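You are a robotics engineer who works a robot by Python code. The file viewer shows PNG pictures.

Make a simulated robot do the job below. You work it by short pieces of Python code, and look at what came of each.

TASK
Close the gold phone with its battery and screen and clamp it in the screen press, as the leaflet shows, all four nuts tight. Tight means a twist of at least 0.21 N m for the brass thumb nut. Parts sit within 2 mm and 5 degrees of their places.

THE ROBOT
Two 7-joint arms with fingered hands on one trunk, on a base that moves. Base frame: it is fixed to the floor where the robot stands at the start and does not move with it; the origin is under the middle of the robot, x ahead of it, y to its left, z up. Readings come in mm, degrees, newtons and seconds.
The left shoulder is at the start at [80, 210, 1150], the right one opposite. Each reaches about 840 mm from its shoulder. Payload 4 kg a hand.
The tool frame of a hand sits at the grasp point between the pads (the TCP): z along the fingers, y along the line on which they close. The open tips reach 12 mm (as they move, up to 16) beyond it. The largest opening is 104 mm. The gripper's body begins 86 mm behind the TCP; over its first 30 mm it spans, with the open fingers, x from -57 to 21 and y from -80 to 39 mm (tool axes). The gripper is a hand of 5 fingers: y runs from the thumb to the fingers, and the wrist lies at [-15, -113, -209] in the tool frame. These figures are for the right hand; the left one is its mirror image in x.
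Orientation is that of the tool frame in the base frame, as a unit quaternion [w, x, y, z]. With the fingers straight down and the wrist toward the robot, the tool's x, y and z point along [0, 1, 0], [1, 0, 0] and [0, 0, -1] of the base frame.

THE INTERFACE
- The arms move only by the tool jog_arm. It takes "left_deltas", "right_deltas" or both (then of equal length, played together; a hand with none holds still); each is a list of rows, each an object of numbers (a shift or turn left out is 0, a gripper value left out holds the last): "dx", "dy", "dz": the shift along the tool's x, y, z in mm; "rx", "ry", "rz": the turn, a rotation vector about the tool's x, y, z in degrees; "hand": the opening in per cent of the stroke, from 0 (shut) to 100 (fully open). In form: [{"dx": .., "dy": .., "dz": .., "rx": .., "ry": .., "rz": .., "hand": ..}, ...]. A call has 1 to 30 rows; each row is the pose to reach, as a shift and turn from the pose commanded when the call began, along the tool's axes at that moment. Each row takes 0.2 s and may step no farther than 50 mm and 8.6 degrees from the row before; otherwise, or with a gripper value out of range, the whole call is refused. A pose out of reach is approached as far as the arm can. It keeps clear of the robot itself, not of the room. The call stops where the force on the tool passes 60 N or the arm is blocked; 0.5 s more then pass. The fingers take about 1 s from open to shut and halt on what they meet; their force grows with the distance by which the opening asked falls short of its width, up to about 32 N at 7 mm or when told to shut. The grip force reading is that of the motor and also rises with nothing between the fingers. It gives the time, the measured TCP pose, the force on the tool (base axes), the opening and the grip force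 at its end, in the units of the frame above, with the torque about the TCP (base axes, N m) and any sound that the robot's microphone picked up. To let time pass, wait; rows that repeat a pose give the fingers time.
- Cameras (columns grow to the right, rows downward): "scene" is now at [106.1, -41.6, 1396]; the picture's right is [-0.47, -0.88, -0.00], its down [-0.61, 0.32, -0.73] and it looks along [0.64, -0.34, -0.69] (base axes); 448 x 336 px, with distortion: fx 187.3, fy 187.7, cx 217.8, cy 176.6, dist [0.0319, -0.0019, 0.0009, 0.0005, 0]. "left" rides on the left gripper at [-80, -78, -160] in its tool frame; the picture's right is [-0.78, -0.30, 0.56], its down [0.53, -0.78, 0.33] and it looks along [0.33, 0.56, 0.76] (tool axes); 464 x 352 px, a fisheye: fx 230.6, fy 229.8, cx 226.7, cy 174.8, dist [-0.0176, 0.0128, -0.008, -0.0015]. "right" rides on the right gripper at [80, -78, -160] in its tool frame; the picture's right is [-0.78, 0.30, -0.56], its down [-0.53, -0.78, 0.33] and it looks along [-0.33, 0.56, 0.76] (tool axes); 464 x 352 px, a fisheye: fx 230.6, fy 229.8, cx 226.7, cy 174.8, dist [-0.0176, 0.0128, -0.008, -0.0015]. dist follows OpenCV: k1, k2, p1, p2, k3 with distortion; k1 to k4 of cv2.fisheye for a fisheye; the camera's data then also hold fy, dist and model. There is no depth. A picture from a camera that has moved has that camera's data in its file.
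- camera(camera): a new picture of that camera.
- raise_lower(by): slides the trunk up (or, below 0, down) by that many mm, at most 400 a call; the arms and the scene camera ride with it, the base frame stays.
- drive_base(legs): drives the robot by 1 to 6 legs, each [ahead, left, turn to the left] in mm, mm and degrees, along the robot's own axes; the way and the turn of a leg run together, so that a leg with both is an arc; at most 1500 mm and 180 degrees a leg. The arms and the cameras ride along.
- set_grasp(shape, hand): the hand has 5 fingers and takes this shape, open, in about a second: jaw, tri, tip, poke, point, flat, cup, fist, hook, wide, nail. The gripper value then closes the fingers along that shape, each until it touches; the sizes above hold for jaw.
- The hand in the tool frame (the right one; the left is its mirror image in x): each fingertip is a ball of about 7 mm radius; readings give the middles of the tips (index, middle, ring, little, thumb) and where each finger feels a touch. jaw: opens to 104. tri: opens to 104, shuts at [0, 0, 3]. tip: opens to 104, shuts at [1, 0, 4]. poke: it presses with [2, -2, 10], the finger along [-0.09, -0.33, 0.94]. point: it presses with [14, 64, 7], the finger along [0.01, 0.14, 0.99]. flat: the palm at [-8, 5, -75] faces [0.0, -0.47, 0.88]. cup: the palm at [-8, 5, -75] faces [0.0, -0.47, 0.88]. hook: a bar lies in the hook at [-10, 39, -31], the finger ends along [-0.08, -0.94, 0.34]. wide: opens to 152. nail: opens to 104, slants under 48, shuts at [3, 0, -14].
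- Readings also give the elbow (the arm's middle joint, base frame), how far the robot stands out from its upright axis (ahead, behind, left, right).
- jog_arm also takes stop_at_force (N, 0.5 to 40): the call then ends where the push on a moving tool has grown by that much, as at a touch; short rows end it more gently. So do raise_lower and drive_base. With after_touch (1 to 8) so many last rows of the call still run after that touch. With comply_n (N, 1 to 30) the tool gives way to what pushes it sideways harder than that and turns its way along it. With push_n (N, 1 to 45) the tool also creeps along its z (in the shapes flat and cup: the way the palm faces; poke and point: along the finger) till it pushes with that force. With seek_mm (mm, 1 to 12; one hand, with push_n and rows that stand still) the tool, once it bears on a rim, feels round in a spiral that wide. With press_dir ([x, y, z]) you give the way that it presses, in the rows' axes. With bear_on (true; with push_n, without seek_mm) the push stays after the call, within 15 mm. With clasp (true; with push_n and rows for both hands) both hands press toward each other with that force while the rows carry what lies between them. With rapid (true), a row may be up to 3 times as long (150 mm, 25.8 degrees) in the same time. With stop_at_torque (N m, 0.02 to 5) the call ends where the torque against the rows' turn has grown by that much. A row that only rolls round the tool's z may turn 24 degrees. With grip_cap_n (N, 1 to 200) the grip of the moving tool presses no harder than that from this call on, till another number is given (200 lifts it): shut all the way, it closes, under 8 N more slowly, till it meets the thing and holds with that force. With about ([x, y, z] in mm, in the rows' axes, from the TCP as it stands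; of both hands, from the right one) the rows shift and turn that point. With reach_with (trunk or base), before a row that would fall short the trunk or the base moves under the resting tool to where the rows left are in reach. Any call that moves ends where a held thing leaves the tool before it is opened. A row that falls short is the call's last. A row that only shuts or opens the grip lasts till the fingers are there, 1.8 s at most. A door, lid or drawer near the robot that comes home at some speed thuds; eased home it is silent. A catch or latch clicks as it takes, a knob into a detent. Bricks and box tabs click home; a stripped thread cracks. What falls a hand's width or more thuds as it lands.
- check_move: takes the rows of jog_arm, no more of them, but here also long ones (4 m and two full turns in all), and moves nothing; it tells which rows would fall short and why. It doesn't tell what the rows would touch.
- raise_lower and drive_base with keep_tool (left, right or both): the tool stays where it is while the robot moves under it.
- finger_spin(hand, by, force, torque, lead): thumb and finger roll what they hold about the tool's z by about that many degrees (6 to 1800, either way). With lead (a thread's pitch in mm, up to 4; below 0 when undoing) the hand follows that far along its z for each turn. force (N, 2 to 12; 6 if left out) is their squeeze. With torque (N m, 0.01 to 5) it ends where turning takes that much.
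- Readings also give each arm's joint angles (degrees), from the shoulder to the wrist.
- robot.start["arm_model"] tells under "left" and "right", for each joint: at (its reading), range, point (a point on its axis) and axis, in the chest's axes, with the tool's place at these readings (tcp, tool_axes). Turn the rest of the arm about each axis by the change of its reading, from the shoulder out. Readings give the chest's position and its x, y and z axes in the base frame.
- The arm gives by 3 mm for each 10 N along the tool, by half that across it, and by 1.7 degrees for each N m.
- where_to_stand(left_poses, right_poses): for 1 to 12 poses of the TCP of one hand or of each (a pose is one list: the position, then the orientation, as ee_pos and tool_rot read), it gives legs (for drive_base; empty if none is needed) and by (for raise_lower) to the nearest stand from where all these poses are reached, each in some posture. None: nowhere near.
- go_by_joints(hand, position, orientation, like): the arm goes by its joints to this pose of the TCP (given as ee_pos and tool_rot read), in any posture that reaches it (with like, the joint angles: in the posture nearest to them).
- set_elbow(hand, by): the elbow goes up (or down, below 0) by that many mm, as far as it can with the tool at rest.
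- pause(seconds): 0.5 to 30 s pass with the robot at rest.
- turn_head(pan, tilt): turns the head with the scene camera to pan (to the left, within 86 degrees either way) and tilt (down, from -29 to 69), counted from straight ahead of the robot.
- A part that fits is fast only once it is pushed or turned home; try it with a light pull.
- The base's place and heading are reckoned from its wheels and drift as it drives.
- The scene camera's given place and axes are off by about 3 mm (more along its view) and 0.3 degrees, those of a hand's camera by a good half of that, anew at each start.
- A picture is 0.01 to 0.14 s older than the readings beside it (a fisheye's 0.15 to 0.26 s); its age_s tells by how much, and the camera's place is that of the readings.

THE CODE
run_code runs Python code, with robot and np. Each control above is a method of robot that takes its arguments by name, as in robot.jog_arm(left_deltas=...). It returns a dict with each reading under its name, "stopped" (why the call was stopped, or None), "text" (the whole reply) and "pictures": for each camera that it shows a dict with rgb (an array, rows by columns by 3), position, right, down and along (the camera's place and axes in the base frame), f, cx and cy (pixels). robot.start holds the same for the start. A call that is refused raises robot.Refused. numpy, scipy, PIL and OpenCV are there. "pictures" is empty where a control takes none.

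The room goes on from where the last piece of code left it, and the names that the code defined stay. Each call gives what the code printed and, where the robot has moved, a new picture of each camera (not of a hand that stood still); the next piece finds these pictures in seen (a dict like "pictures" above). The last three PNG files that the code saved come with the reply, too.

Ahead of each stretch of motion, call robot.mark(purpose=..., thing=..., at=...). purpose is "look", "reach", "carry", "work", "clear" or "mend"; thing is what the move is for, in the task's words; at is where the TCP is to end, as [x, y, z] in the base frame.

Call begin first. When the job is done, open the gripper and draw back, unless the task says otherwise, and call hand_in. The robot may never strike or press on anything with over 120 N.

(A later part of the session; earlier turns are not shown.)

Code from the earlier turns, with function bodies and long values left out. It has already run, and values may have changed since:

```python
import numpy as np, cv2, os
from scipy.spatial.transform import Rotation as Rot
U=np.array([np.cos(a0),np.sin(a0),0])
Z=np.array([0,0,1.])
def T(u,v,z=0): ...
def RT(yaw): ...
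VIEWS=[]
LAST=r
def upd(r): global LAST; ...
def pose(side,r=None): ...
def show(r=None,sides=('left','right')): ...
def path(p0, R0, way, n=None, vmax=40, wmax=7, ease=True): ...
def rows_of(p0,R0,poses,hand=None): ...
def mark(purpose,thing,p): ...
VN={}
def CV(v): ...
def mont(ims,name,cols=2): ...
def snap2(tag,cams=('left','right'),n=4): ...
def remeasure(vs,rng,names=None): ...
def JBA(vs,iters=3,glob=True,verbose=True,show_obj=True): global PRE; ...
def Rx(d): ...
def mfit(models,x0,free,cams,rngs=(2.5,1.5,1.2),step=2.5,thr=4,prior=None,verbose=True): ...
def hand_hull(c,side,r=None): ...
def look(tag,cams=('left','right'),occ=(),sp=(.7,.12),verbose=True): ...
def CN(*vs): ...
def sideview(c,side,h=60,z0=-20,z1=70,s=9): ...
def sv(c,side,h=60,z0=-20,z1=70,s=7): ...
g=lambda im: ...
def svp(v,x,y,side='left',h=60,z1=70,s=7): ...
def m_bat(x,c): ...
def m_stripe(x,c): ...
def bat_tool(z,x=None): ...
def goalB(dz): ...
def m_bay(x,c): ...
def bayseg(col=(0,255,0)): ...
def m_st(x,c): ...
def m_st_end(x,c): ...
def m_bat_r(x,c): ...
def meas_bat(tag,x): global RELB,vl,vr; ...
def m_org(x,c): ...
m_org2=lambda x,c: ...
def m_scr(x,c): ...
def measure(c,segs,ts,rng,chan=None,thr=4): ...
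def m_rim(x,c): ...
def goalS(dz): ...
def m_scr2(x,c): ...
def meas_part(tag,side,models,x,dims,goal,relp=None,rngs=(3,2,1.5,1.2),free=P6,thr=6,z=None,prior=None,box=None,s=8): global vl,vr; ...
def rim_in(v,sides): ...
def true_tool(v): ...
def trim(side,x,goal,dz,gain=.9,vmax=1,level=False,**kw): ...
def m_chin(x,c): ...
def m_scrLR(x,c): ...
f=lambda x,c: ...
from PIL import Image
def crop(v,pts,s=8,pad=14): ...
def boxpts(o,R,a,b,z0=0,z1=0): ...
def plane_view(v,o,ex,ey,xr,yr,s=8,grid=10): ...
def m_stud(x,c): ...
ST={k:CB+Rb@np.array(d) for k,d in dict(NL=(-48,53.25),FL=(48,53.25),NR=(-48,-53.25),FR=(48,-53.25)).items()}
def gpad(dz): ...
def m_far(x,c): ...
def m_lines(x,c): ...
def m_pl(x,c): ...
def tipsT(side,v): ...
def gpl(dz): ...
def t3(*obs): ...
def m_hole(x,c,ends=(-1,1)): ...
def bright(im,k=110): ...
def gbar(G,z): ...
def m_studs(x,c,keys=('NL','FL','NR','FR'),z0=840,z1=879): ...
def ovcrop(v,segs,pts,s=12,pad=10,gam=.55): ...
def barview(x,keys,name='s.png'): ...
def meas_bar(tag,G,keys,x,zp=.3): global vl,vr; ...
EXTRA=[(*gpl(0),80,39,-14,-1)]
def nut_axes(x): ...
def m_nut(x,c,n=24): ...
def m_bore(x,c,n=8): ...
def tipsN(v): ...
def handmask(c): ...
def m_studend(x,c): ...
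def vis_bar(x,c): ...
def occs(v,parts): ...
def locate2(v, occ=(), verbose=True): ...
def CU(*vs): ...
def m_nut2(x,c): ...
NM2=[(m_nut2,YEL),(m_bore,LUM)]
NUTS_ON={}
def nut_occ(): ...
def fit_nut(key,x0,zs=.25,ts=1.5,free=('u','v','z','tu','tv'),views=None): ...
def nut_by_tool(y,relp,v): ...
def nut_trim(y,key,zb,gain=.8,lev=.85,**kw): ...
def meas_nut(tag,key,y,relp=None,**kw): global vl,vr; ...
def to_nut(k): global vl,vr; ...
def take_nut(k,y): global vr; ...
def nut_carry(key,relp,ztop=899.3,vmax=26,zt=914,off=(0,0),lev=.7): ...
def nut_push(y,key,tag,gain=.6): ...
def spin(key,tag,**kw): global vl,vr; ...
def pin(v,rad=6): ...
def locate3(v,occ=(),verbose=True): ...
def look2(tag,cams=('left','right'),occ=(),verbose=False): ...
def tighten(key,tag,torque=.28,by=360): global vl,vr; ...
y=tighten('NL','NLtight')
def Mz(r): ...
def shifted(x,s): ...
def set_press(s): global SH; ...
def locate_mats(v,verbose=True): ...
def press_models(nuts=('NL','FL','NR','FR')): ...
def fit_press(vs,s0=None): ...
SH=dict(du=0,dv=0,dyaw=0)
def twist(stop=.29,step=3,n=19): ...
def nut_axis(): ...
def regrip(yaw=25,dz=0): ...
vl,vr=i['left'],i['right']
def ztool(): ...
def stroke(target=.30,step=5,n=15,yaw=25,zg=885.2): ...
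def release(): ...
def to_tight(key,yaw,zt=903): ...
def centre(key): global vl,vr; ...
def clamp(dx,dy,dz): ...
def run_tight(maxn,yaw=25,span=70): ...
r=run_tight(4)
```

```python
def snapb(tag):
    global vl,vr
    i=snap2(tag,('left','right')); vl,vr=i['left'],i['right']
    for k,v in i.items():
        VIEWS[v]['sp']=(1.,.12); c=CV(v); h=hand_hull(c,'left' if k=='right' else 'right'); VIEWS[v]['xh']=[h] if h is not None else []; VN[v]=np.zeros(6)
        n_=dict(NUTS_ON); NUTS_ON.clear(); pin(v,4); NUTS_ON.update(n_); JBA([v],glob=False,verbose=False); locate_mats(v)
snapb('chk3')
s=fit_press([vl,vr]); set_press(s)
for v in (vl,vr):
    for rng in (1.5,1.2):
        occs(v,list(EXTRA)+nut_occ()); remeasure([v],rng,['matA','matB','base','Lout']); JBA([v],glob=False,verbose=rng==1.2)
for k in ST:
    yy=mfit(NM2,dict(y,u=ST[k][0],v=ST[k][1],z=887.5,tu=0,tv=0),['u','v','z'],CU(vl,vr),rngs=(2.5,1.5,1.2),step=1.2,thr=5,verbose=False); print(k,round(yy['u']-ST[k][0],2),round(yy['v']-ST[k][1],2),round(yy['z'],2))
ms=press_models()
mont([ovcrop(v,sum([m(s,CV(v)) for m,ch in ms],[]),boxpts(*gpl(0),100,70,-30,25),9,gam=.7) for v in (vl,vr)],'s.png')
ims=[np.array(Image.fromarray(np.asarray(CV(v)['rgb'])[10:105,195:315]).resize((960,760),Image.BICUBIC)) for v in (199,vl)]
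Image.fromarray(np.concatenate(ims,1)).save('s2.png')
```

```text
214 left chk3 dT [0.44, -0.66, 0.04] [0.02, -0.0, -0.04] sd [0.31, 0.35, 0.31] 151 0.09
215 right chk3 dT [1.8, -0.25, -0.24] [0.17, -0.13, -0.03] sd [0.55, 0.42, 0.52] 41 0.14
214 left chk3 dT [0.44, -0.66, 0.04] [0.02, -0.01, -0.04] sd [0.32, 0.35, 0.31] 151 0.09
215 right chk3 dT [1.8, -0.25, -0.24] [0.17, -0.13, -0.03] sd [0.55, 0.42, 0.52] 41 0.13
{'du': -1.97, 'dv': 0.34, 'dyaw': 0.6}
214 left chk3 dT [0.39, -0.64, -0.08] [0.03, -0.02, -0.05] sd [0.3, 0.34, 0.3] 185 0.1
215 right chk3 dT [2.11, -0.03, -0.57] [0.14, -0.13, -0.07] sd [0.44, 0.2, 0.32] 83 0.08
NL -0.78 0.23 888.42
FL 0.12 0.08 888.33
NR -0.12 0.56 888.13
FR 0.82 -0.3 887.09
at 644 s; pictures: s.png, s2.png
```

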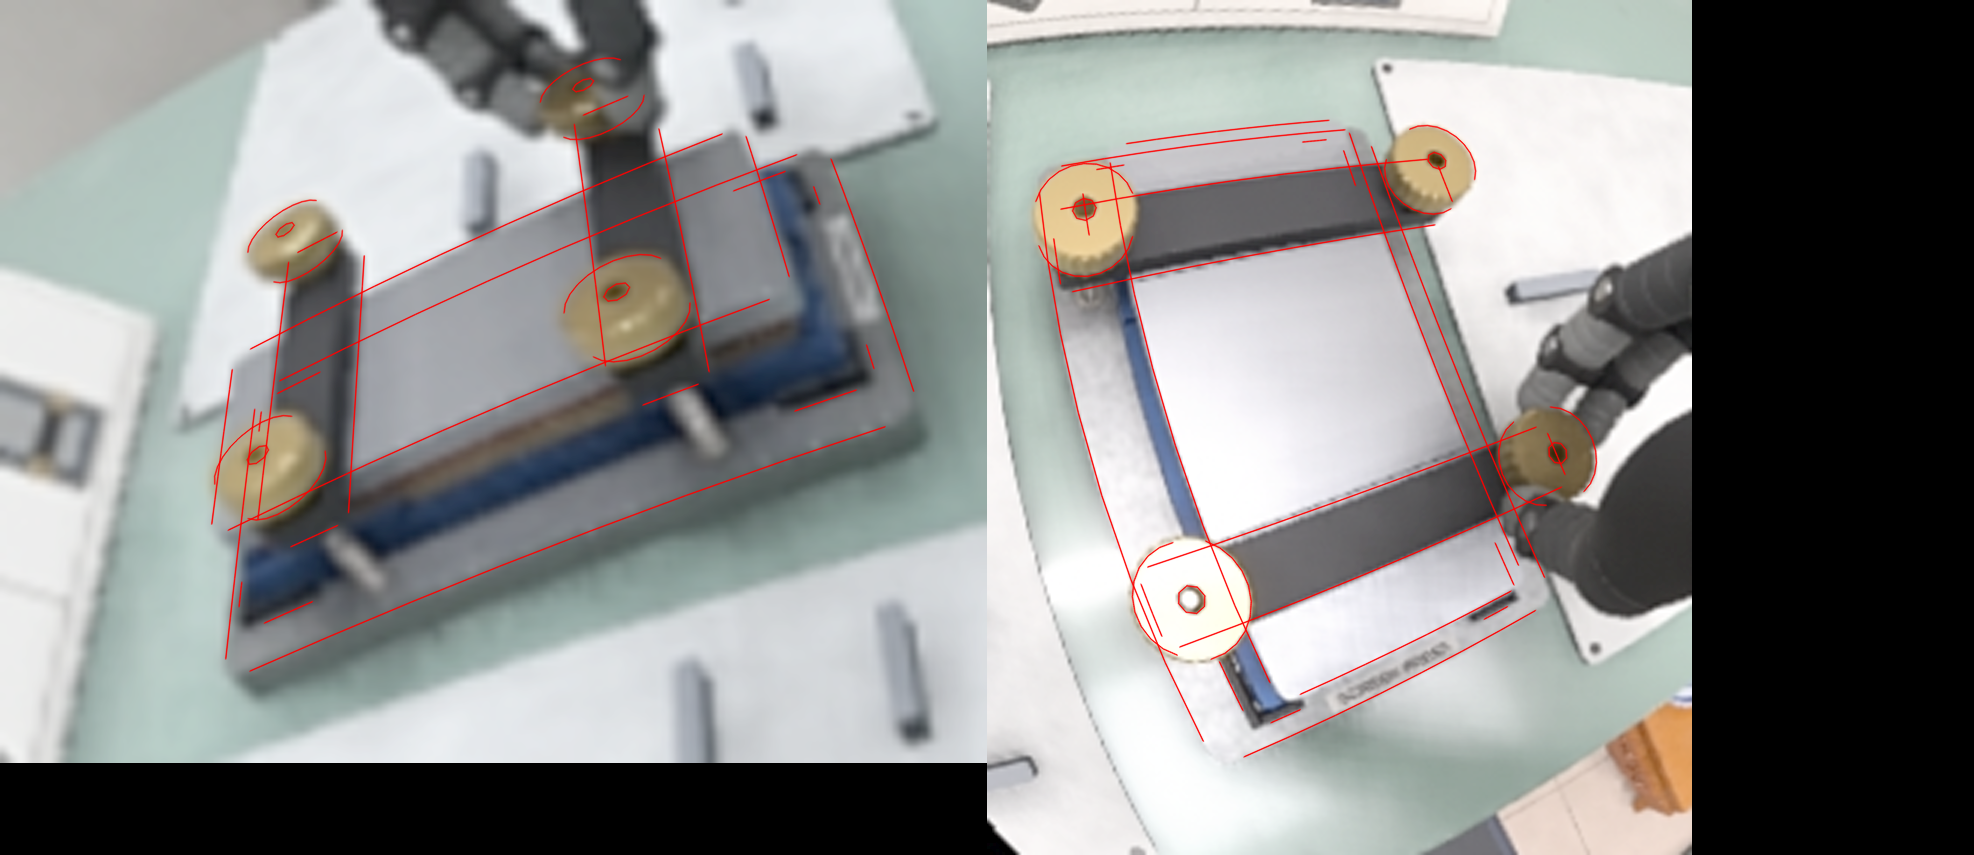

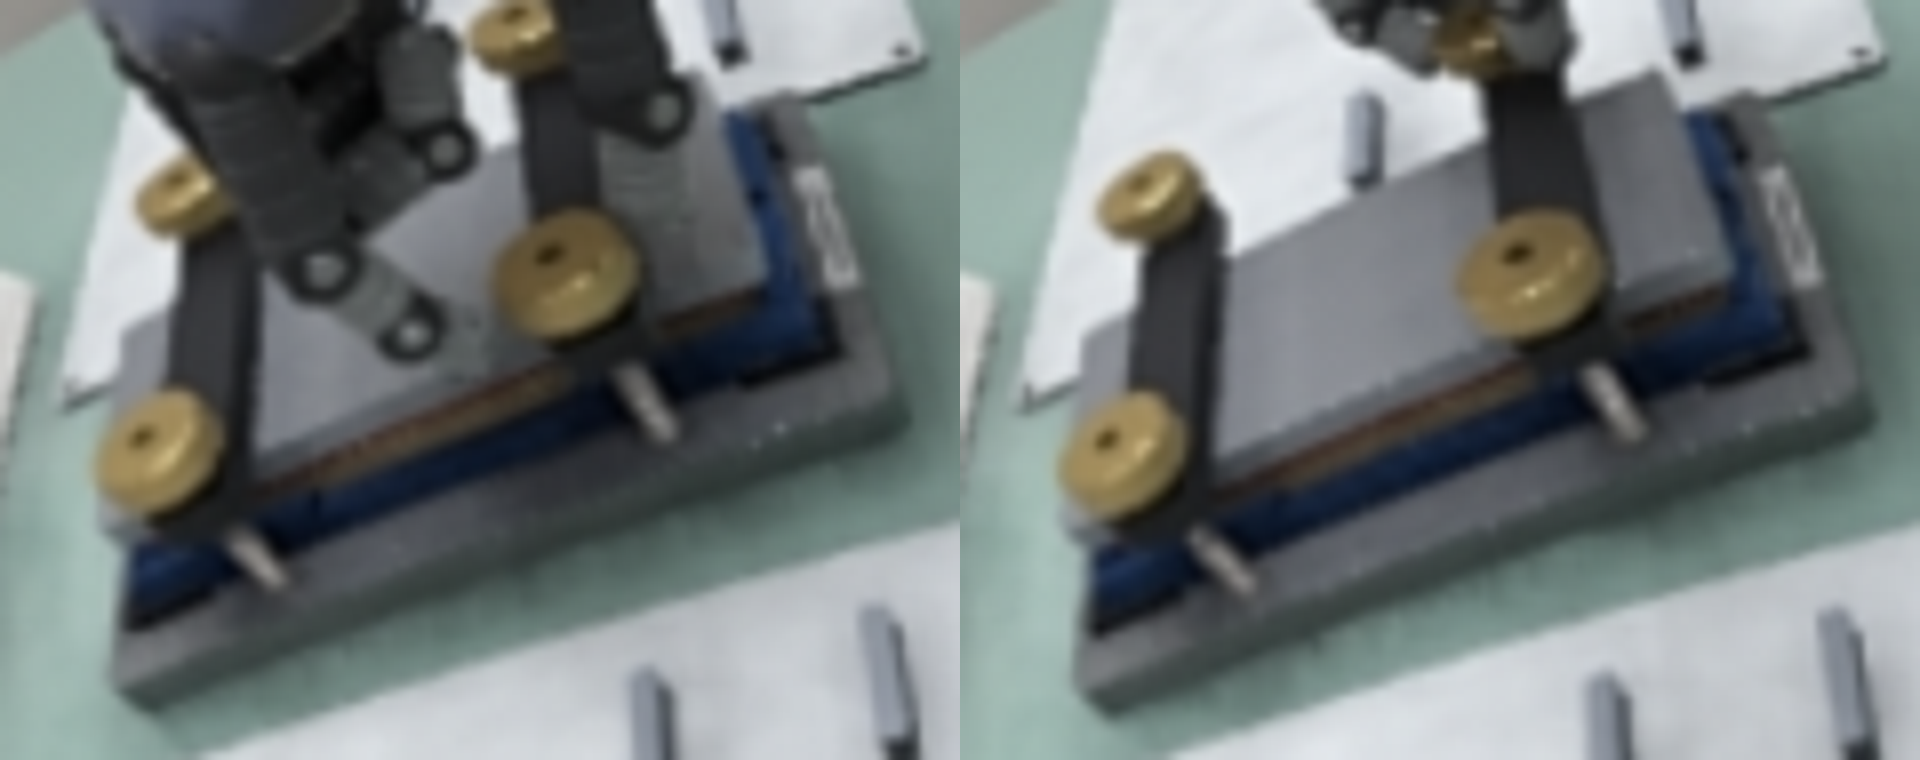

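```python
def run_tight(maxn,yaw=25,span=70,th=.09):
    r=LAST
    for k in range(maxn):
        slow=Mz(r)>th
        st=3.5 if slow else 5
        r=stroke(target=.28 if slow else .26,step=st,n=int(span/st),yaw=yaw)
        if r['stopped'] is not None or np.linalg.norm(r['right_force'])>8 or not all(r['right_touch'][j] is not None for j in (0,1,4)): break
    return r
r=run_tight(4)
```

```text
t 648.8 stopped None {}
  right T [ 628.2 -335.9  885.1] yaw 25.09 tilt [1.29, 0.49] F [0.5 2.2 1.1] M [0.0, -0.05, -0.02] gap 22.8 grip 20.5 q [17.9, 9.7, -37.3, 108.1, 8.4, -77.2, -2.8]
   [[9.5, 19.2, 3.6], [-8.2, 19.2, 3.1], [1.0, -16.3, 2.4]] [[5.2, 15.0, 4.3], [-7.1, 14.2, 2.9], None, None, [0.2, -12.7, 2.3]]
t 653.9 stopped None {}
  right T [ 628.7 -331.9  884.8] yaw -44.35 tilt [1.15, -0.95] F [0.9 2.9 0.4] M [0.02, 0.0, 0.2] gap 21.7 grip 30.4 q [-7.9, 24.3, -39.1, 93.3, -25.1, -109.7, 79.8]
  about [-0.1  1.7  3. ] turned 69.4 [[7.6, 16.7, 3.2], [-10.3, 17.1, 2.7], [-1.5, -15.9, 0.8]] [[5.7, 13.6, 3.2], [-7.8, 13.9, 2.7], None, None, [-0.2, -10.9, 1.1]]
["right joints allow a turn about the tool's z of: [10.0, -270.0]"]
t 658.4 stopped None {}
  right T [ 627.3 -336.7  885.2] yaw 24.28 tilt [1.04, 0.49] F [-0.1  0.1 -0.1] M [0.0, 0.01, 0.0] gap 23.5 grip 20.8 q [20.6, 9.8, -40.5, 108.2, 8.1, -77.0, -1.4]
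   [[8.6, 18.9, 3.8], [-10.0, 19.7, 4.2], [0.2, -15.2, 2.6]] [[6.2, 14.8, 3.2], [-7.1, 15.1, 3.2], None, None, [-0.1, -9.4, 1.7]]
t 665.5 stopped stopped in row 20 (right hand): the torque grew by the amount asked; the commanded pose is now the measured one {}
  right T [ 627.2 -332.5  884.8] yaw -43.73 tilt [0.69, -0.8] F [0.2 1.1 0.7] M [0.03, -0.03, 0.27] gap 18.3 grip 29.9 q [-6.6, 24.6, -40.7, 93.6, -24.0, -110.0, 79.8]
  about [-0.4  2.7  3. ] turned 68.0 [[10.2, 18.2, 3.2], [-9.4, 17.4, 4.2], [2.1, -15.3, 2.1]] [[7.9, 15.7, 3.1], [-6.8, 13.9, 4.1], None, None, [1.9, -10.3, 1.2]]
["right joints allow a turn about the tool's z of: [10.0, -270.0]", 'stopped in row 20 (right hand): the torque grew by the amount asked; the commanded pose is now the measured one']
at 665 s; pictures: scene
```

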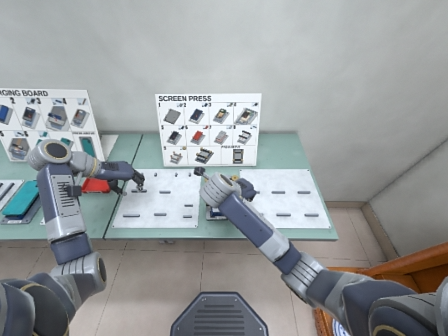

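```python
release(); d=to_tight('FL',45)
```

```text
t 672.2 stopped None {}
  right T [ 719.6 -224.9  887.9] yaw 44.88 tilt [0.54, 0.55] F [-1.  -0.3 -0.2] M [0.02, 0.01, 0.01] gap 39.9 grip 0.0 q [4.7, 39.1, -43.5, 76.0, 30.4, -67.2, -5.9]
{'u': 720.34, 'v': -225.03, 'z': 888.0, 'tu': 0.0, 'tv': 0.0} [(45, 0.1), (16, 0.19)]
  nut top in tool [-1.3  2.  -0.9] tips [[9.0, 26.7, 4.5], [-9.3, 26.8, 4.2], [0.1, -27.8, 3.1]] None
at 672 s; pictures: scene, right, s.png
```

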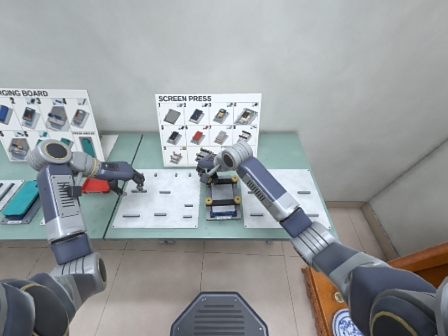

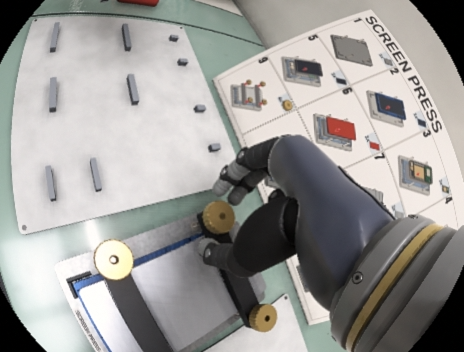

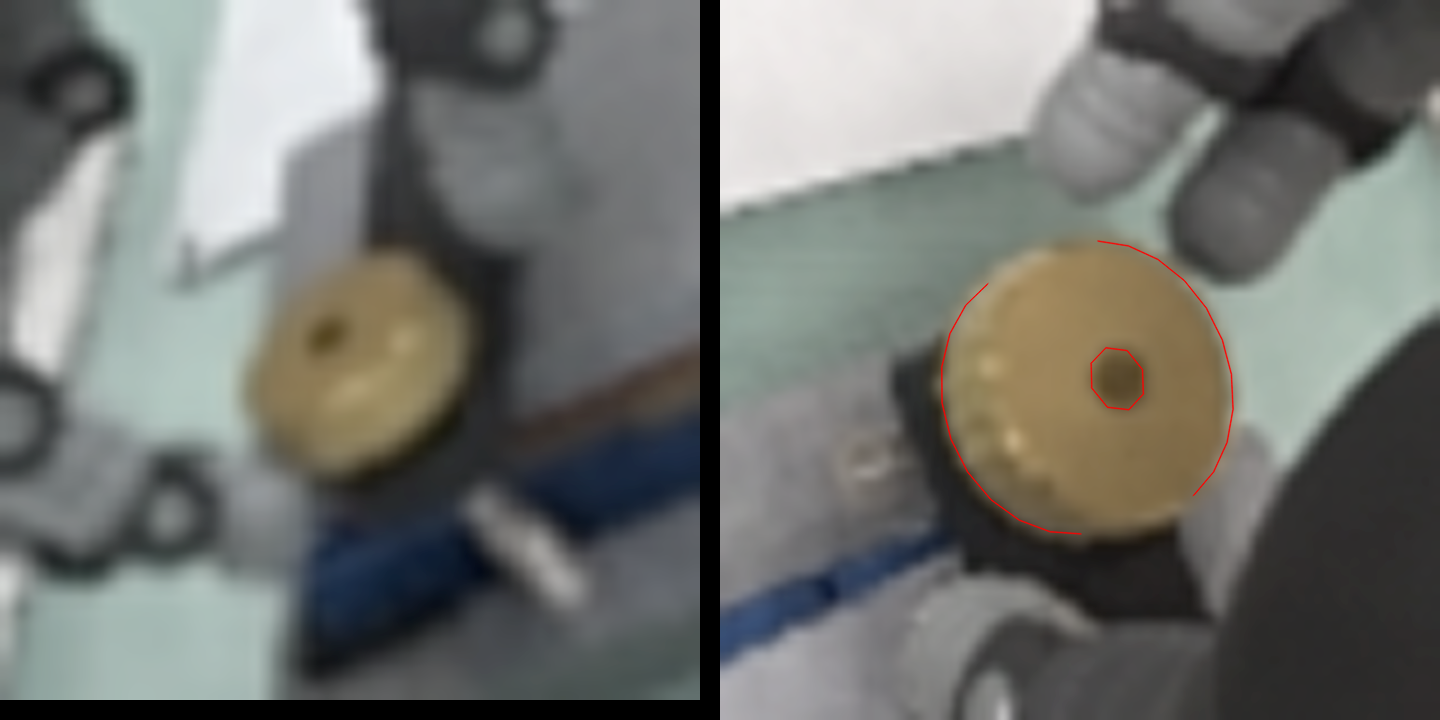

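```python
mark('work','brass thumb nut',T(*ST['FL'],885.5))
r=clamp(-1.1,.2,1.9)
r=twist(stop=.28-float(np.clip(Mz(r),-.03,.05))*.6,step=3.5,n=20)
```

```text
t 674.2 stopped None {}
  right T [ 719.  -226.3  885.7] yaw 44.88 tilt [0.54, 0.55] F [ 0.7  1.  -0.4] M [0.02, 0.03, 0.0] gap 18.1 grip 30.2 q [4.7, 39.0, -43.5, 75.9, 30.4, -66.9, -6.1]
   [[8.9, 16.4, 4.0], [-12.5, 15.4, 3.5], [0.5, -16.6, 1.3]] [[8.3, 13.1, 3.9], [-8.8, 10.6, 3.1], None, None, [-0.4, -11.7, 2.4]]
t 678.7 stopped None {}
  right T [ 718.6 -223.6  885.6] yaw -25.07 tilt [0.85, -0.36] F [ 1.8  0.4 -0.5] M [-0.04, 0.0, 0.06] gap 16.4 grip 30.1 q [-18.6, 43.0, -37.4, 67.1, -12.1, -92.7, 73.7]
  about [0.5 1.7 3. ] turned 69.9 [[8.3, 15.6, 4.1], [-7.2, 16.0, 3.9], [-1.6, -17.2, 2.1]] [[7.6, 13.1, 3.6], [-5.2, 11.7, 3.5], None, None, [-2.1, -13.2, 2.2]]
["right joints allow a turn about the tool's z of: [60.0, -160.0]"]
at 679 s; pictures: scene, right
```

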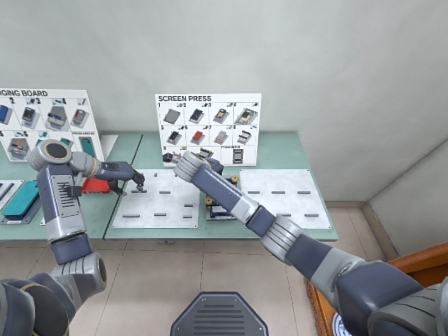

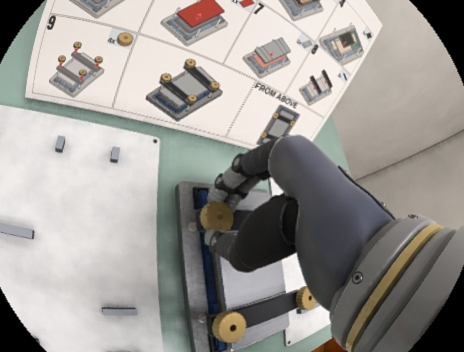

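```python
r=run_tight(5,yaw=45)
```

```text
t 683.3 stopped None {}
  right T [ 719.8 -225.6  885.4] yaw 44.88 tilt [0.82, 0.7] F [-0.8 -1.4 -0.5] M [-0.01, 0.02, -0.02] gap 20.6 grip 29.7 q [4.5, 38.7, -43.0, 76.0, 30.2, -66.8, -6.5]
   [[9.1, 17.2, 2.6], [-9.7, 15.5, 3.0], [1.6, -16.2, 1.8]] [[7.3, 14.1, 2.8], [-7.1, 13.7, 2.1], None, None, [0.5, -11.8, 2.0]]
t 686.4 stopped None {}
  right T [ 717.7 -223.6  885.2] yaw -24.81 tilt [0.81, -0.68] F [-1.7 -2.2  0.9] M [-0.01, -0.01, 0.06] gap 19.7 grip 30.1 q [-19.1, 42.8, -36.8, 66.8, -12.6, -92.6, 73.3]
  about [0.2 1.9 3. ] turned 69.7 [[9.1, 17.2, 2.6], [-8.9, 17.5, 2.7], [1.0, -15.4, 1.3]] [[6.6, 12.6, 2.9], [-7.6, 13.0, 3.2], None, None, [0.8, -12.1, 2.4]]
["right joints allow a turn about the tool's z of: [60.0, -150.0]"]
t 690.9 stopped None {}
  right T [ 718.8 -225.3  885.5] yaw 44.73 tilt [0.94, 0.66] F [-0.9 -2.6 -0.5] M [-0.02, 0.02, -0.08] gap 21.8 grip 29.7 q [4.7, 38.5, -43.3, 76.3, 29.9, -66.6, -6.2]
   [[8.7, 18.2, 3.5], [-9.7, 17.0, 3.2], [1.0, -15.4, 1.3]] [[7.4, 14.0, 2.7], [-6.8, 13.8, 3.1], None, None, [1.2, -10.7, 2.9]]
t 695.7 stopped None {}
  right T [ 718.6 -221.   885.9] yaw -24.55 tilt [1.04, -0.79] F [ 0.4 -1.1 -1.1] M [0.02, -0.02, 0.31] gap 20.9 grip 30.6 q [-19.2, 43.0, -37.2, 66.8, -12.5, -92.7, 73.4]
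  about [0.2 2.2 3. ] turned 69.3 [[8.1, 17.7, 2.6], [-9.2, 17.7, 3.7], [2.0, -16.0, 1.6]] [[6.2, 13.5, 2.9], [-8.3, 14.1, 3.8], None, None, [2.0, -10.8, 1.8]]
["right joints allow a turn about the tool's z of: [60.0, -160.0]"]
t 700.1 stopped None {}
  right T [ 717.6 -225.   884.7] yaw 44.47 tilt [1.04, 1.35] F [ 0.3 -1.6  1.1] M [-0.01, 0.0, -0.07] gap 19.9 grip 30.3 q [4.6, 38.0, -42.8, 76.7, 29.6, -66.4, -6.0]
   [[9.1, 16.7, 3.8], [-10.0, 16.1, 3.4], [0.6, -16.4, 2.2]] [[8.2, 13.1, 3.7], [-7.9, 14.0, 3.2], None, None, [-0.1, -12.2, 1.9]]
t 702.9 stopped stopped in row 9 (right hand): the torque grew by the amount asked; the commanded pose is now the measured one {}
  right T [ 716.4 -221.   884.8] yaw 17.76 tilt [1.54, 0.54] F [ 0.4  2.2 -0.3] M [-0.02, 0.0, 0.38] gap 18.3 grip 29.6 q [-2.3, 35.7, -42.7, 79.8, 5.9, -71.9, 29.1]
  about [-0.2  1.8  3. ] turned 26.7 [[9.2, 15.2, 3.1], [-9.9, 19.5, 2.9], [-5.6, -16.6, 2.5]] [[6.2, 11.6, 3.0], [-8.8, 14.7, 3.1], None, None, [-3.8, -11.8, 2.5]]
["right joints allow a turn about the tool's z of: [110.0, -120.0]", 'stopped in row 9 (right hand): the torque grew by the amount asked; the commanded pose is now the measured one']
at 703 s; pictures: scene, right
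```

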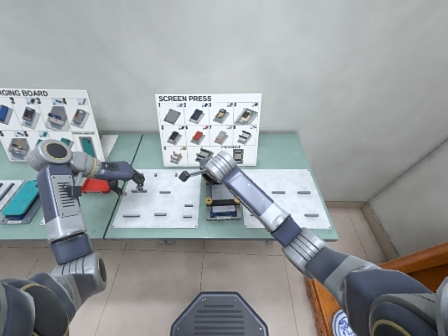

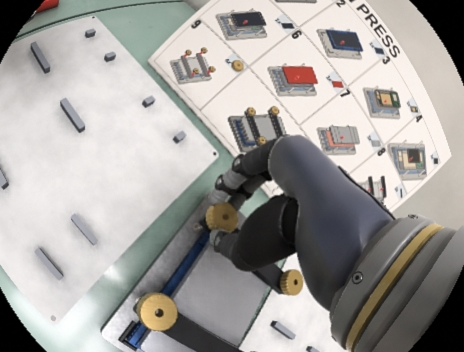

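```python
import inspect
snapb('fl_tight')
print(SH)
s=fit_press([vl,vr])
from PIL import Image
ims=[Image.fromarray(robot.camera(camera=k)['pictures'][k]['rgb']) for k in ('left','right')]
W=Image.new('RGB',(464*4,352*2))
for i,im in enumerate(ims): W.paste(im.resize((928,704),Image.LANCZOS),(928*i,0))
W.save('now.png')
```

```text
218 left fl_tight dT [-0.73, -1.04, 0.68] [-0.0, 0.06, 0.04] sd [0.33, 0.43, 0.36] 136 0.08
219 right fl_tight dT [1.14, 2.28, -0.74] [-0.1, -0.04, -0.11] sd [0.47, 0.27, 0.36] 113 0.06
{'du': -1.9674531258867438, 'dv': 0.3397239820259294, 'dyaw': 0.6029627307900883}
218 left fl_tight dT [-0.73, -1.04, 0.68] [-0.0, 0.06, 0.04] sd [0.33, 0.43, 0.36] 136 0.08
219 right fl_tight dT [1.14, 2.28, -0.74] [-0.1, -0.04, -0.11] sd [0.47, 0.27, 0.36] 113 0.06
{'du': -1.7, 'dv': 0.23, 'dyaw': 0.66}
at 703 s; pictures: now.png
```

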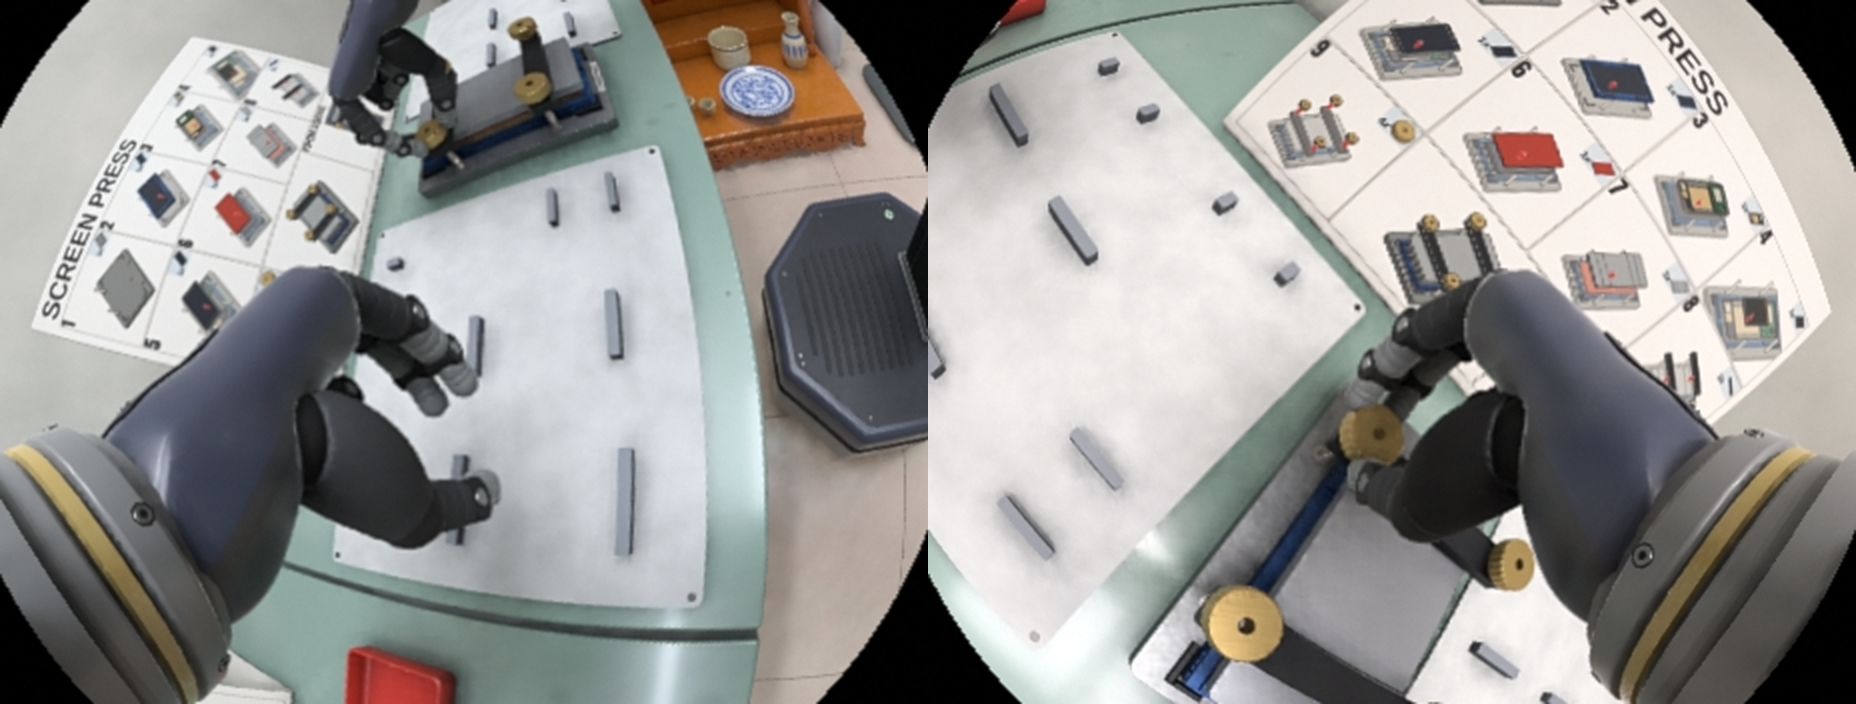

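```python
set_press(s)
r=release(); show(r,('right',))
d=to_tight('NL',45)
```

```text
t 704.4 stopped None {}
  right T [ 717.3 -223.1  885.3] yaw 17.19 tilt [1.48, 0.44] F [-0.4  0.2  0.1] M [-0.02, -0.05, -0.02] gap 34.9 grip 0.1 q [-2.5, 35.8, -42.7, 79.8, 5.5, -72.2, 29.8]
t 707.5 stopped None {}
  right T [ 621.6 -228.7  885.2] yaw 44.72 tilt [0.68, 0.99] F [ 1.2  0.4 -0.6] M [-0.03, -0.01, 0.0] gap 38.4 grip 0.1 q [9.6, 22.5, -46.9, 97.7, 19.4, -74.2, -2.5]
{'u': 622.15, 'v': -231.33, 'z': 888.0, 'tu': 0.0, 'tv': 0.0} [(43, 0.12), (16, 0.18)]
  nut top in tool [-1.4  0.4 -3.6] tips [[9.5, 27.5, 4.3], [-9.4, 26.2, 3.5], [-1.1, -28.2, 3.3]] None
at 708 s; pictures: scene, right, s.png
```

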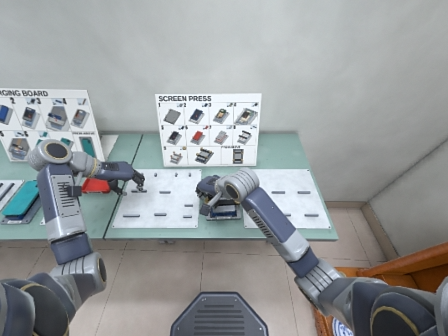

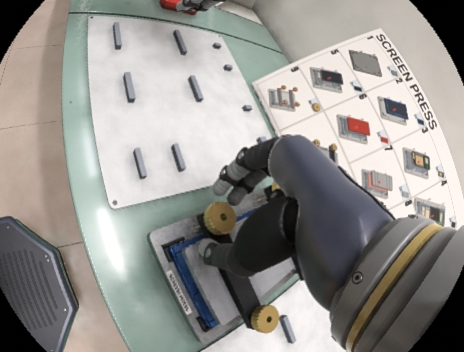

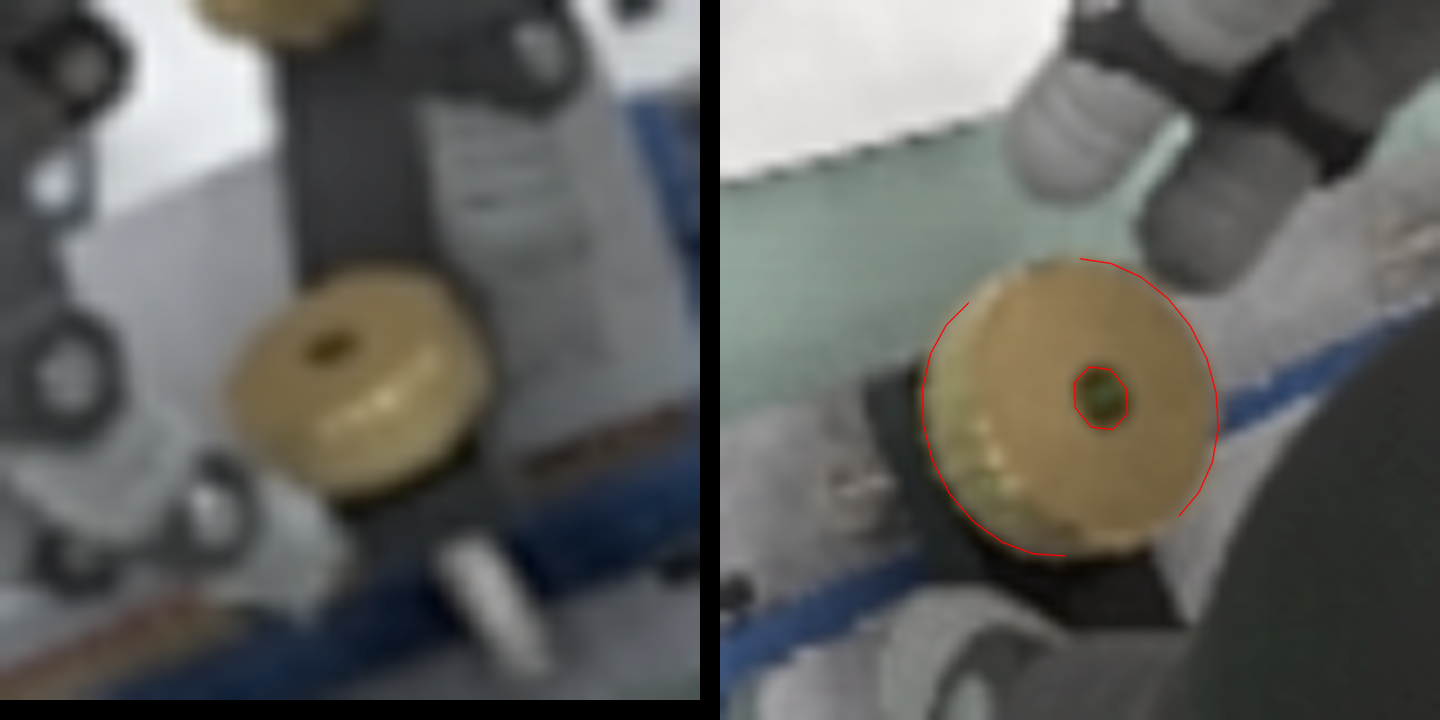

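```python
mark('work','brass thumb nut',pose('right')[0])
r=clamp(-1.1,-1.1,-.3)
print(np.linalg.norm(r['right_force']))
if np.linalg.norm(r['right_force'])<6:
    r=twist(stop=.27-float(np.clip(Mz(r),-.03,.05))*.6,step=3,n=20)
```

```text
t 708.8 stopped None {}
  right T [ 621.4 -230.   883.9] yaw 44.88 tilt [0.68, 0.99] F [-0.5  0.1  0.6] M [0.01, -0.02, 0.06] gap 22.4 grip 26.9 q [10.0, 22.2, -46.9, 97.8, 19.5, -74.1, -3.0]
   [[8.2, 16.9, 3.7], [-10.2, 19.2, 2.5], [0.3, -16.3, 1.9]] [[5.0, 13.8, 4.0], [-8.0, 14.9, 2.7], None, None, [0.4, -11.6, 2.1]]
0.8062257748298549
t 713.4 stopped stopped in row 11 (right hand): the torque grew by the amount asked; the commanded pose is now the measured one {}
  right T [ 620.7 -224.7  885.4] yaw 15.24 tilt [1.29, 0.53] F [-0.9  2.9 -1.1] M [-0.03, -0.02, 0.26] gap 18.4 grip 29.5 q [-0.2, 21.8, -48.2, 98.7, -5.3, -81.2, 35.2]
  about [-0.5  1.9  3. ] turned 29.6 [[9.6, 13.0, 2.8], [-7.0, 20.0, 3.4], [-1.1, -16.3, 1.5]] [[6.1, 11.5, 3.4], [-6.9, 15.9, 4.1], None, None, [-0.5, -10.7, 1.7]]
["right joints allow a turn about the tool's z of: [160.0, -210.0]", 'stopped in row 11 (right hand): the torque grew by the amount asked; the commanded pose is now the measured one']
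at 714 s; pictures: scene, right
```

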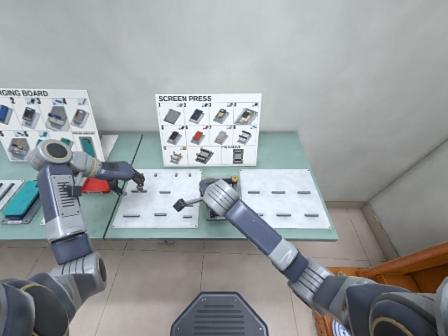

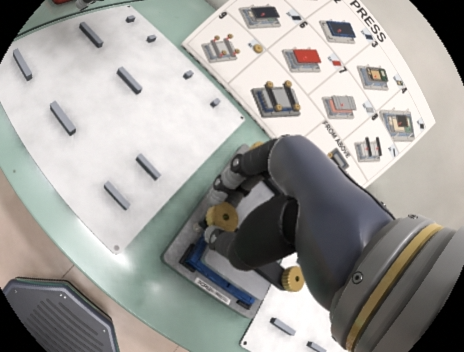

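```python
r=twist(stop=.06,step=1.2,n=5)
r=upd(robot.pause(seconds=0.5)); show(r,('right',))
```

```text
t 716.0 stopped stopped in row 2 (right hand): the held thing left the tool; the commanded pose is now the measured one {}
  right T [ 633.3 -229.6  888.3] yaw 14.27 tilt [2.25, 0.72] F [10.5  2.1 -2.2] M [0.0, -0.03, 0.04] gap 1.6 grip 30.2 q [0.1, 22.4, -47.6, 98.2, -5.7, -80.4, 35.4]
  about [-0.5  2.1  3. ] turned 1.0 [[7.4, 6.4, 2.4], [-7.6, 3.9, 1.4], [15.0, 10.3, -6.0]] [None, [-4.8, -0.3, 4.5], None, None, None]
["right joints allow a turn about the tool's z of: [160.0, -210.0]", 'stopped in row 2 (right hand): the held thing left the tool; the commanded pose is now the measured one']
t 716.6 stopped None {}
  right T [ 633.7 -229.1  888.6] yaw 14.27 tilt [2.31, 0.82] F [10.8  1.7 -2.3] M [0.03, -0.05, 0.04] gap 0.0 grip 30.4 q [0.1, 22.5, -47.6, 98.2, -5.7, -80.4, 35.4]
at 717 s; pictures: scene, right
```

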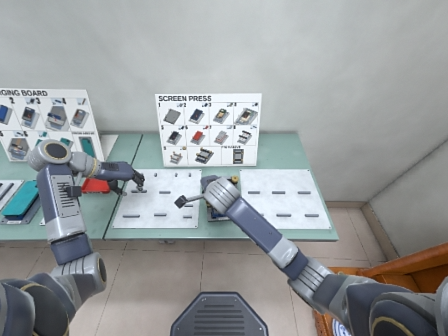

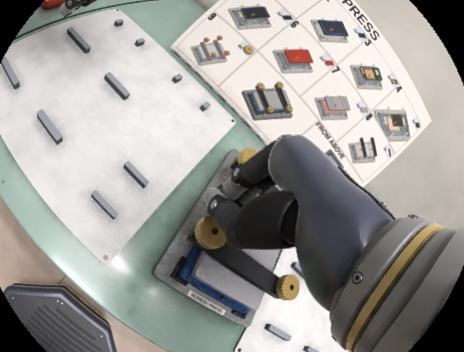

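```python
print(LAST['text'])
snapb('nl_slip')
s=fit_press([vl,vr])
ims=[Image.fromarray(CV(v)['rgb'].astype(np.uint8)) for v in (vl,vr)]
W=Image.new('RGB',(464*4,352*2))
for i,im in enumerate(ims): W.paste(im.resize((928,704),Image.LANCZOS),(928*i,0))
W.save('now.png')
mont([ovcrop(vl,[],[T(*ST['NL'],882)],9,pad=50,gam=.8),ovcrop(vr,[],[T(*ST['NL'],885)],7,pad=65,gam=.8)],'s.png')
```

```text
time_s: 716.6
left_ee_pos: [637.6, -70.1, 924.8]
left_tool_rot: [0.001, 0.99, 0.144, -0.001]
left_force: [0.7, 0.2, 1.2]
left_mean force: [-0.47, -0.04, -0.13]
left_wrist_torque: [-0.05, -0.02, 0.0]
left_finger_gap: 32.2
left_grasp_force: 0.0
left_shape: tri
left_fingertips: [[-9.2, 23.1, 3.4], [9.1, 22.3, 4.3], [24.5, -6.6, -56.0], [37.3, -8.7, -61.6], [-0.1, -23.9, 3.0]]
left_joint angles: [43.0, 34.1, -18.6, 84.5, 51.1, -108.7, -70.5]
left_elbow: [361.3, -11.9, 987.1]
right_ee_pos: [586.3, -332.1, 888.6]
right_tool_rot: [0.013, 0.678, 0.735, 0.017]
right_force: [10.9, -0.1, -2.3]
right_mean force: [10.9, -0.11, -1.71]
right_wrist_torque: [0.03, -0.05, 0.04]
right_finger_gap: 0.0
right_grasp_force: 30.4
right_shape: tri
right_fingertips: [[5.5, 6.2, 3.0], [-9.4, 3.2, 2.1], [-26.0, -5.5, -66.0], [-37.1, -6.2, -70.7], [15.0, 10.3, -4.9]]
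right_touch: [-, [-5.9, -0.6, 3.8], -, -, -]
right_joint angles: [0.1, 22.5, -47.6, 98.2, -5.7, -80.4, 35.4]
right_elbow: [266.2, -543.2, 961.0]
trunk travel left (down, up): [-618.0, 222.0]
robot x, y, heading: [123.6, -289.3, -9.7]
stands out: [536.0, 270.0, 468.0, 291.0]
chest position: [128.8, -292.7, 1242.5]
chest axes: [[0.9863, -0.165, -0.0043], [0.165, 0.9863, -0.0012], [0.0044, 0.0005, 1.0]]
head pan, tilt: [0.1, 51.9]
222 left nl_slip dT [-0.52, -0.75, 0.5] [-0.09, 0.08, -0.0] sd [0.32, 0.42, 0.36] 136 0.08
223 right nl_slip dT [1.89, 1.52, -1.16] [0.09, -0.03, 0.07] sd [0.38, 0.29, 0.49] 103 0.04
222 left nl_slip dT [-0.52, -0.75, 0.5] [-0.09, 0.08, -0.0] sd [0.32, 0.42, 0.36] 136 0.08
223 right nl_slip dT [1.89, 1.52, -1.16] [0.09, -0.03, 0.07] sd [0.38, 0.29, 0.49] 103 0.04
{'du': -3.7, 'dv': -1.25, 'dyaw': 2.34}
at 719 s; pictures: now.png, s.png
```

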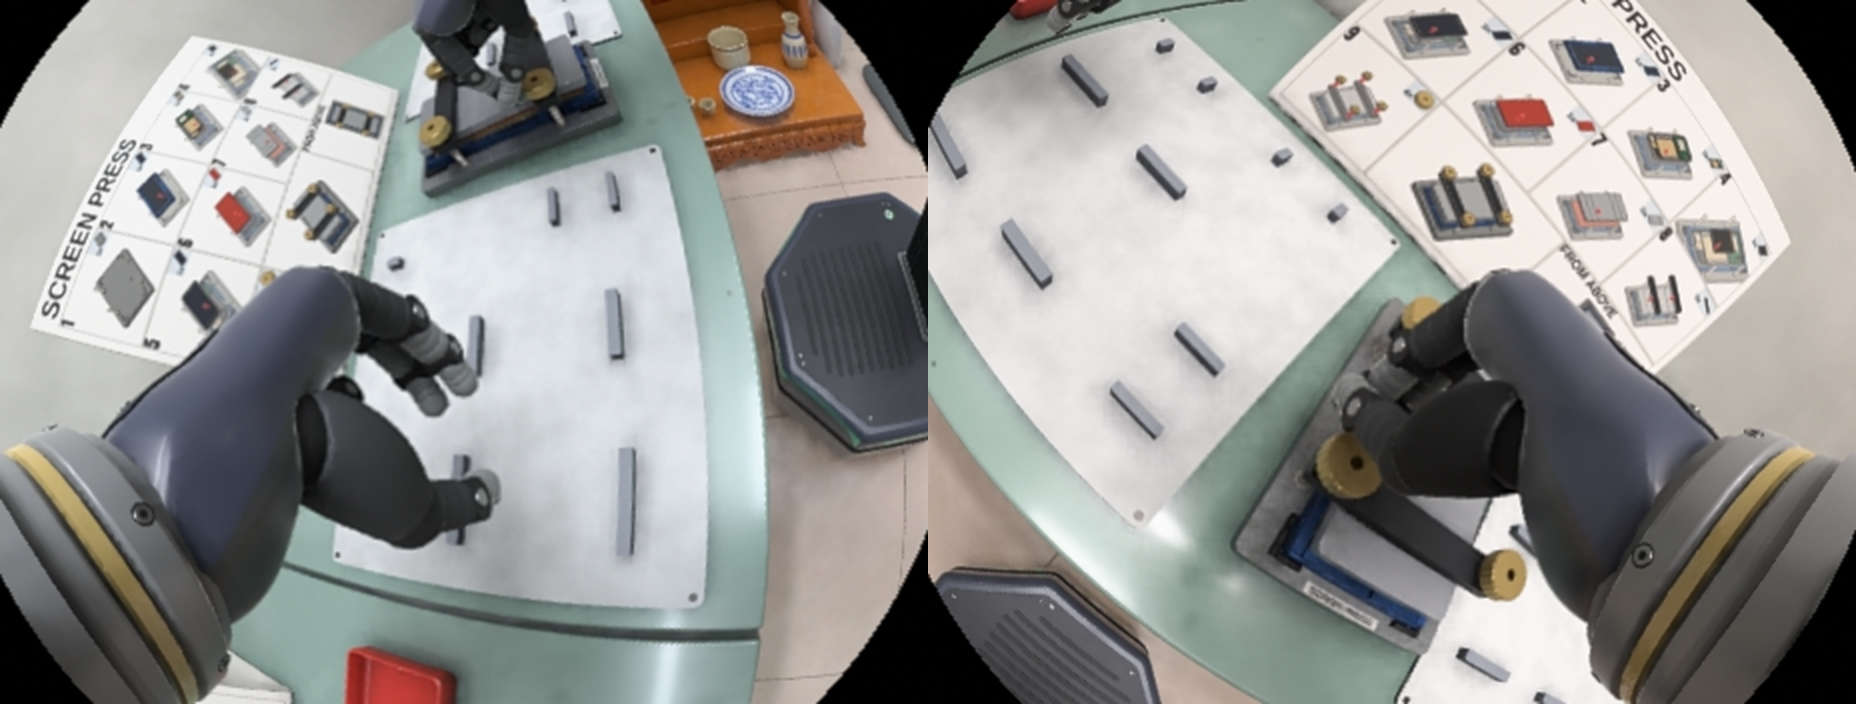

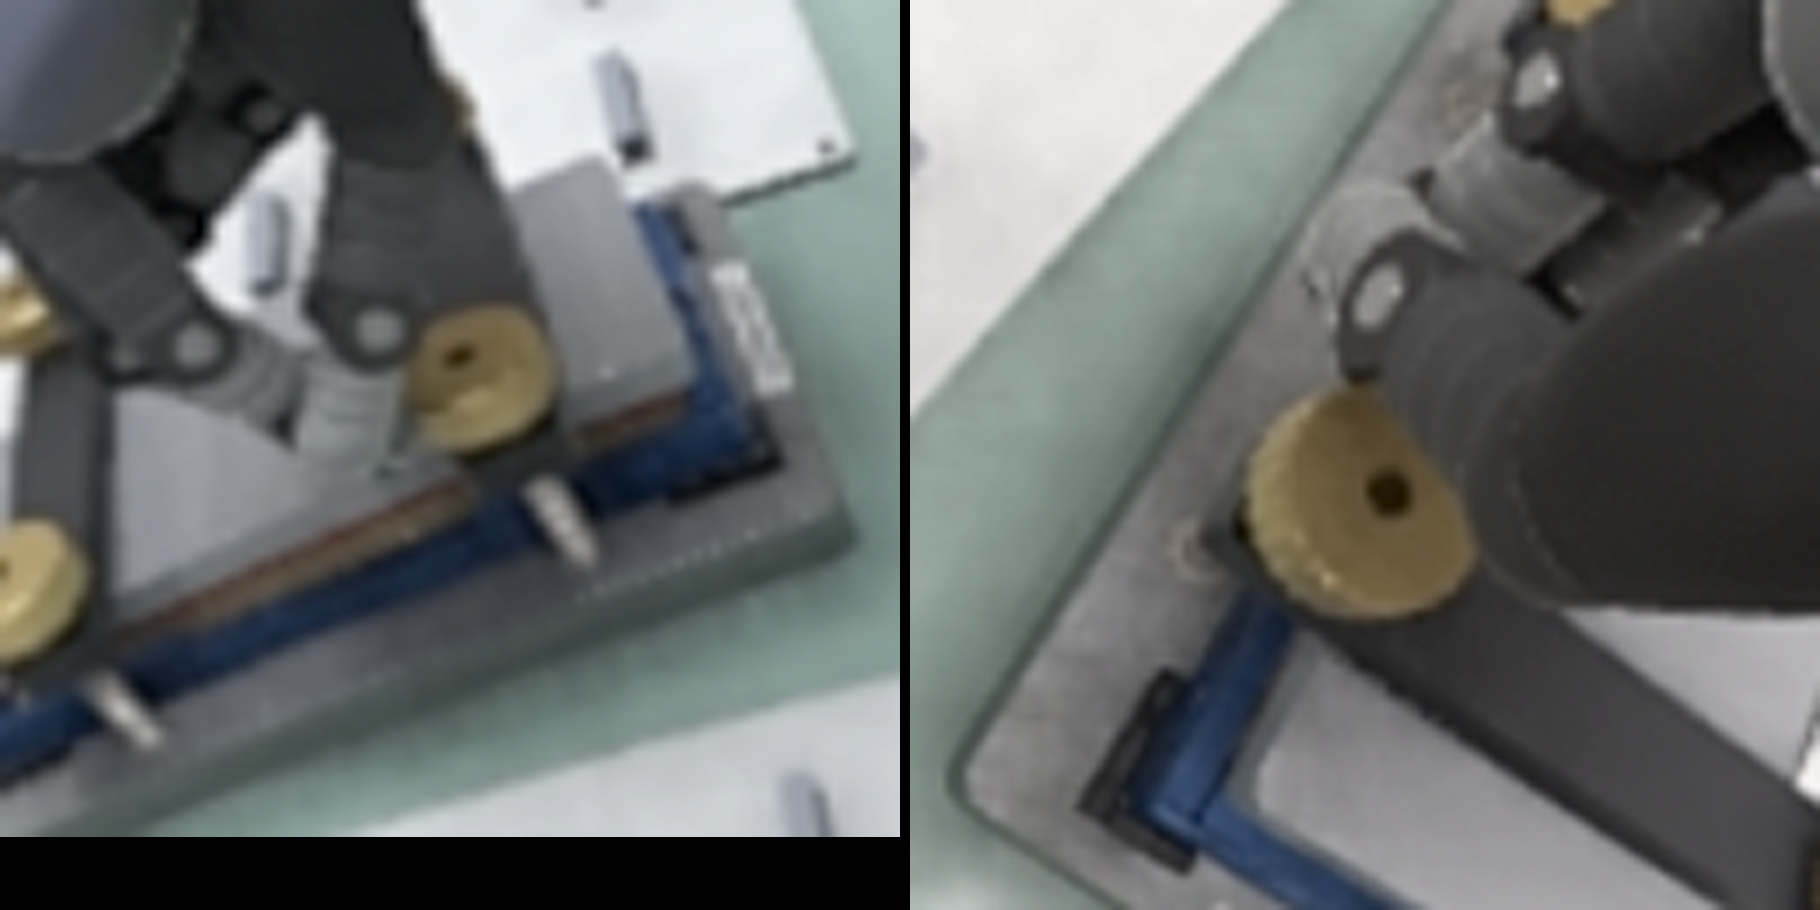

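```python
set_press(s); print(ST)
p,R=pose('right')
Rg=RT(45)@Rx(-.9)
mid=Rot.from_matrix(R.T@Rg).as_rotvec(); Ri=lambda f:R@Rot.from_rotvec(mid*f).as_matrix()
g=T(*ST['NL'],0)-Rg[:,1]*1.6; g[2]=0
ps=[(p+U*2.5,R),(p+U*5+Z*.5,R),(p+U*6.5+Z*4,R),(p+U*6.5+Z*10,R),(p+U*5+Z*16,R)]
top=p+U*5+Z*16; end=g+Z*904
ps+=[(top+(end-top)*f+Z*2*np.sin(np.pi*f),Ri(f)) for f in (.15,.35,.57,.8,1,1)]
rows=rows_of(p,R,ps,None)
for k,row in enumerate(rows):
    row.pop('hand',None)
    if k>=4: row['hand']=38
mark('mend','brass thumb nut',end)
r=upd(robot.jog_arm(right_deltas=rows)); show(r,('right',)); print(r['right_fingertips'],r.get('right_touch'))
snapb('nl_free'); s=fit_press([vl,vr])
```

```text
{'NL': array([ 620.5, -231.5]), 'FL': array([ 716.2, -223.6]), 'NR': array([ 629.3, -337.7]), 'FR': array([ 725. , -329.7])}
t 721.2 stopped None {}
  right T [ 613.7 -231.5  904.6] yaw 45.49 tilt [0.39, 0.48] F [0.  1.  0.4] M [0.03, 0.01, -0.03] gap 39.5 grip 0.1 q [9.7, 23.7, -47.1, 100.9, 20.1, -78.5, -1.6]
[[8.4, 27.4, 4.0], [-9.5, 26.8, 3.8], [-24.8, -6.7, -55.8], [-36.1, -7.3, -62.0], [-0.1, -28.1, 3.3]] None
224 left nl_free dT [-0.4, -0.99, 0.62] [-0.04, 0.08, -0.01] sd [0.32, 0.39, 0.34] 143 0.09
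225 right nl_free dT [2.38, 3.08, -1.02] [0.08, -0.13, -0.38] sd [0.38, 0.41, 0.63] 40 0.2
224 left nl_free dT [-0.4, -0.99, 0.62] [-0.04, 0.08, -0.01] sd [0.32, 0.39, 0.34] 143 0.09
225 right nl_free dT [2.39, 3.14, -1.08] [0.07, -0.13, -0.41] sd [0.38, 0.4, 0.63] 44 0.24
{'du': -2.68, 'dv': -0.62, 'dyaw': 2.86}
at 721 s; pictures: scene, right
```

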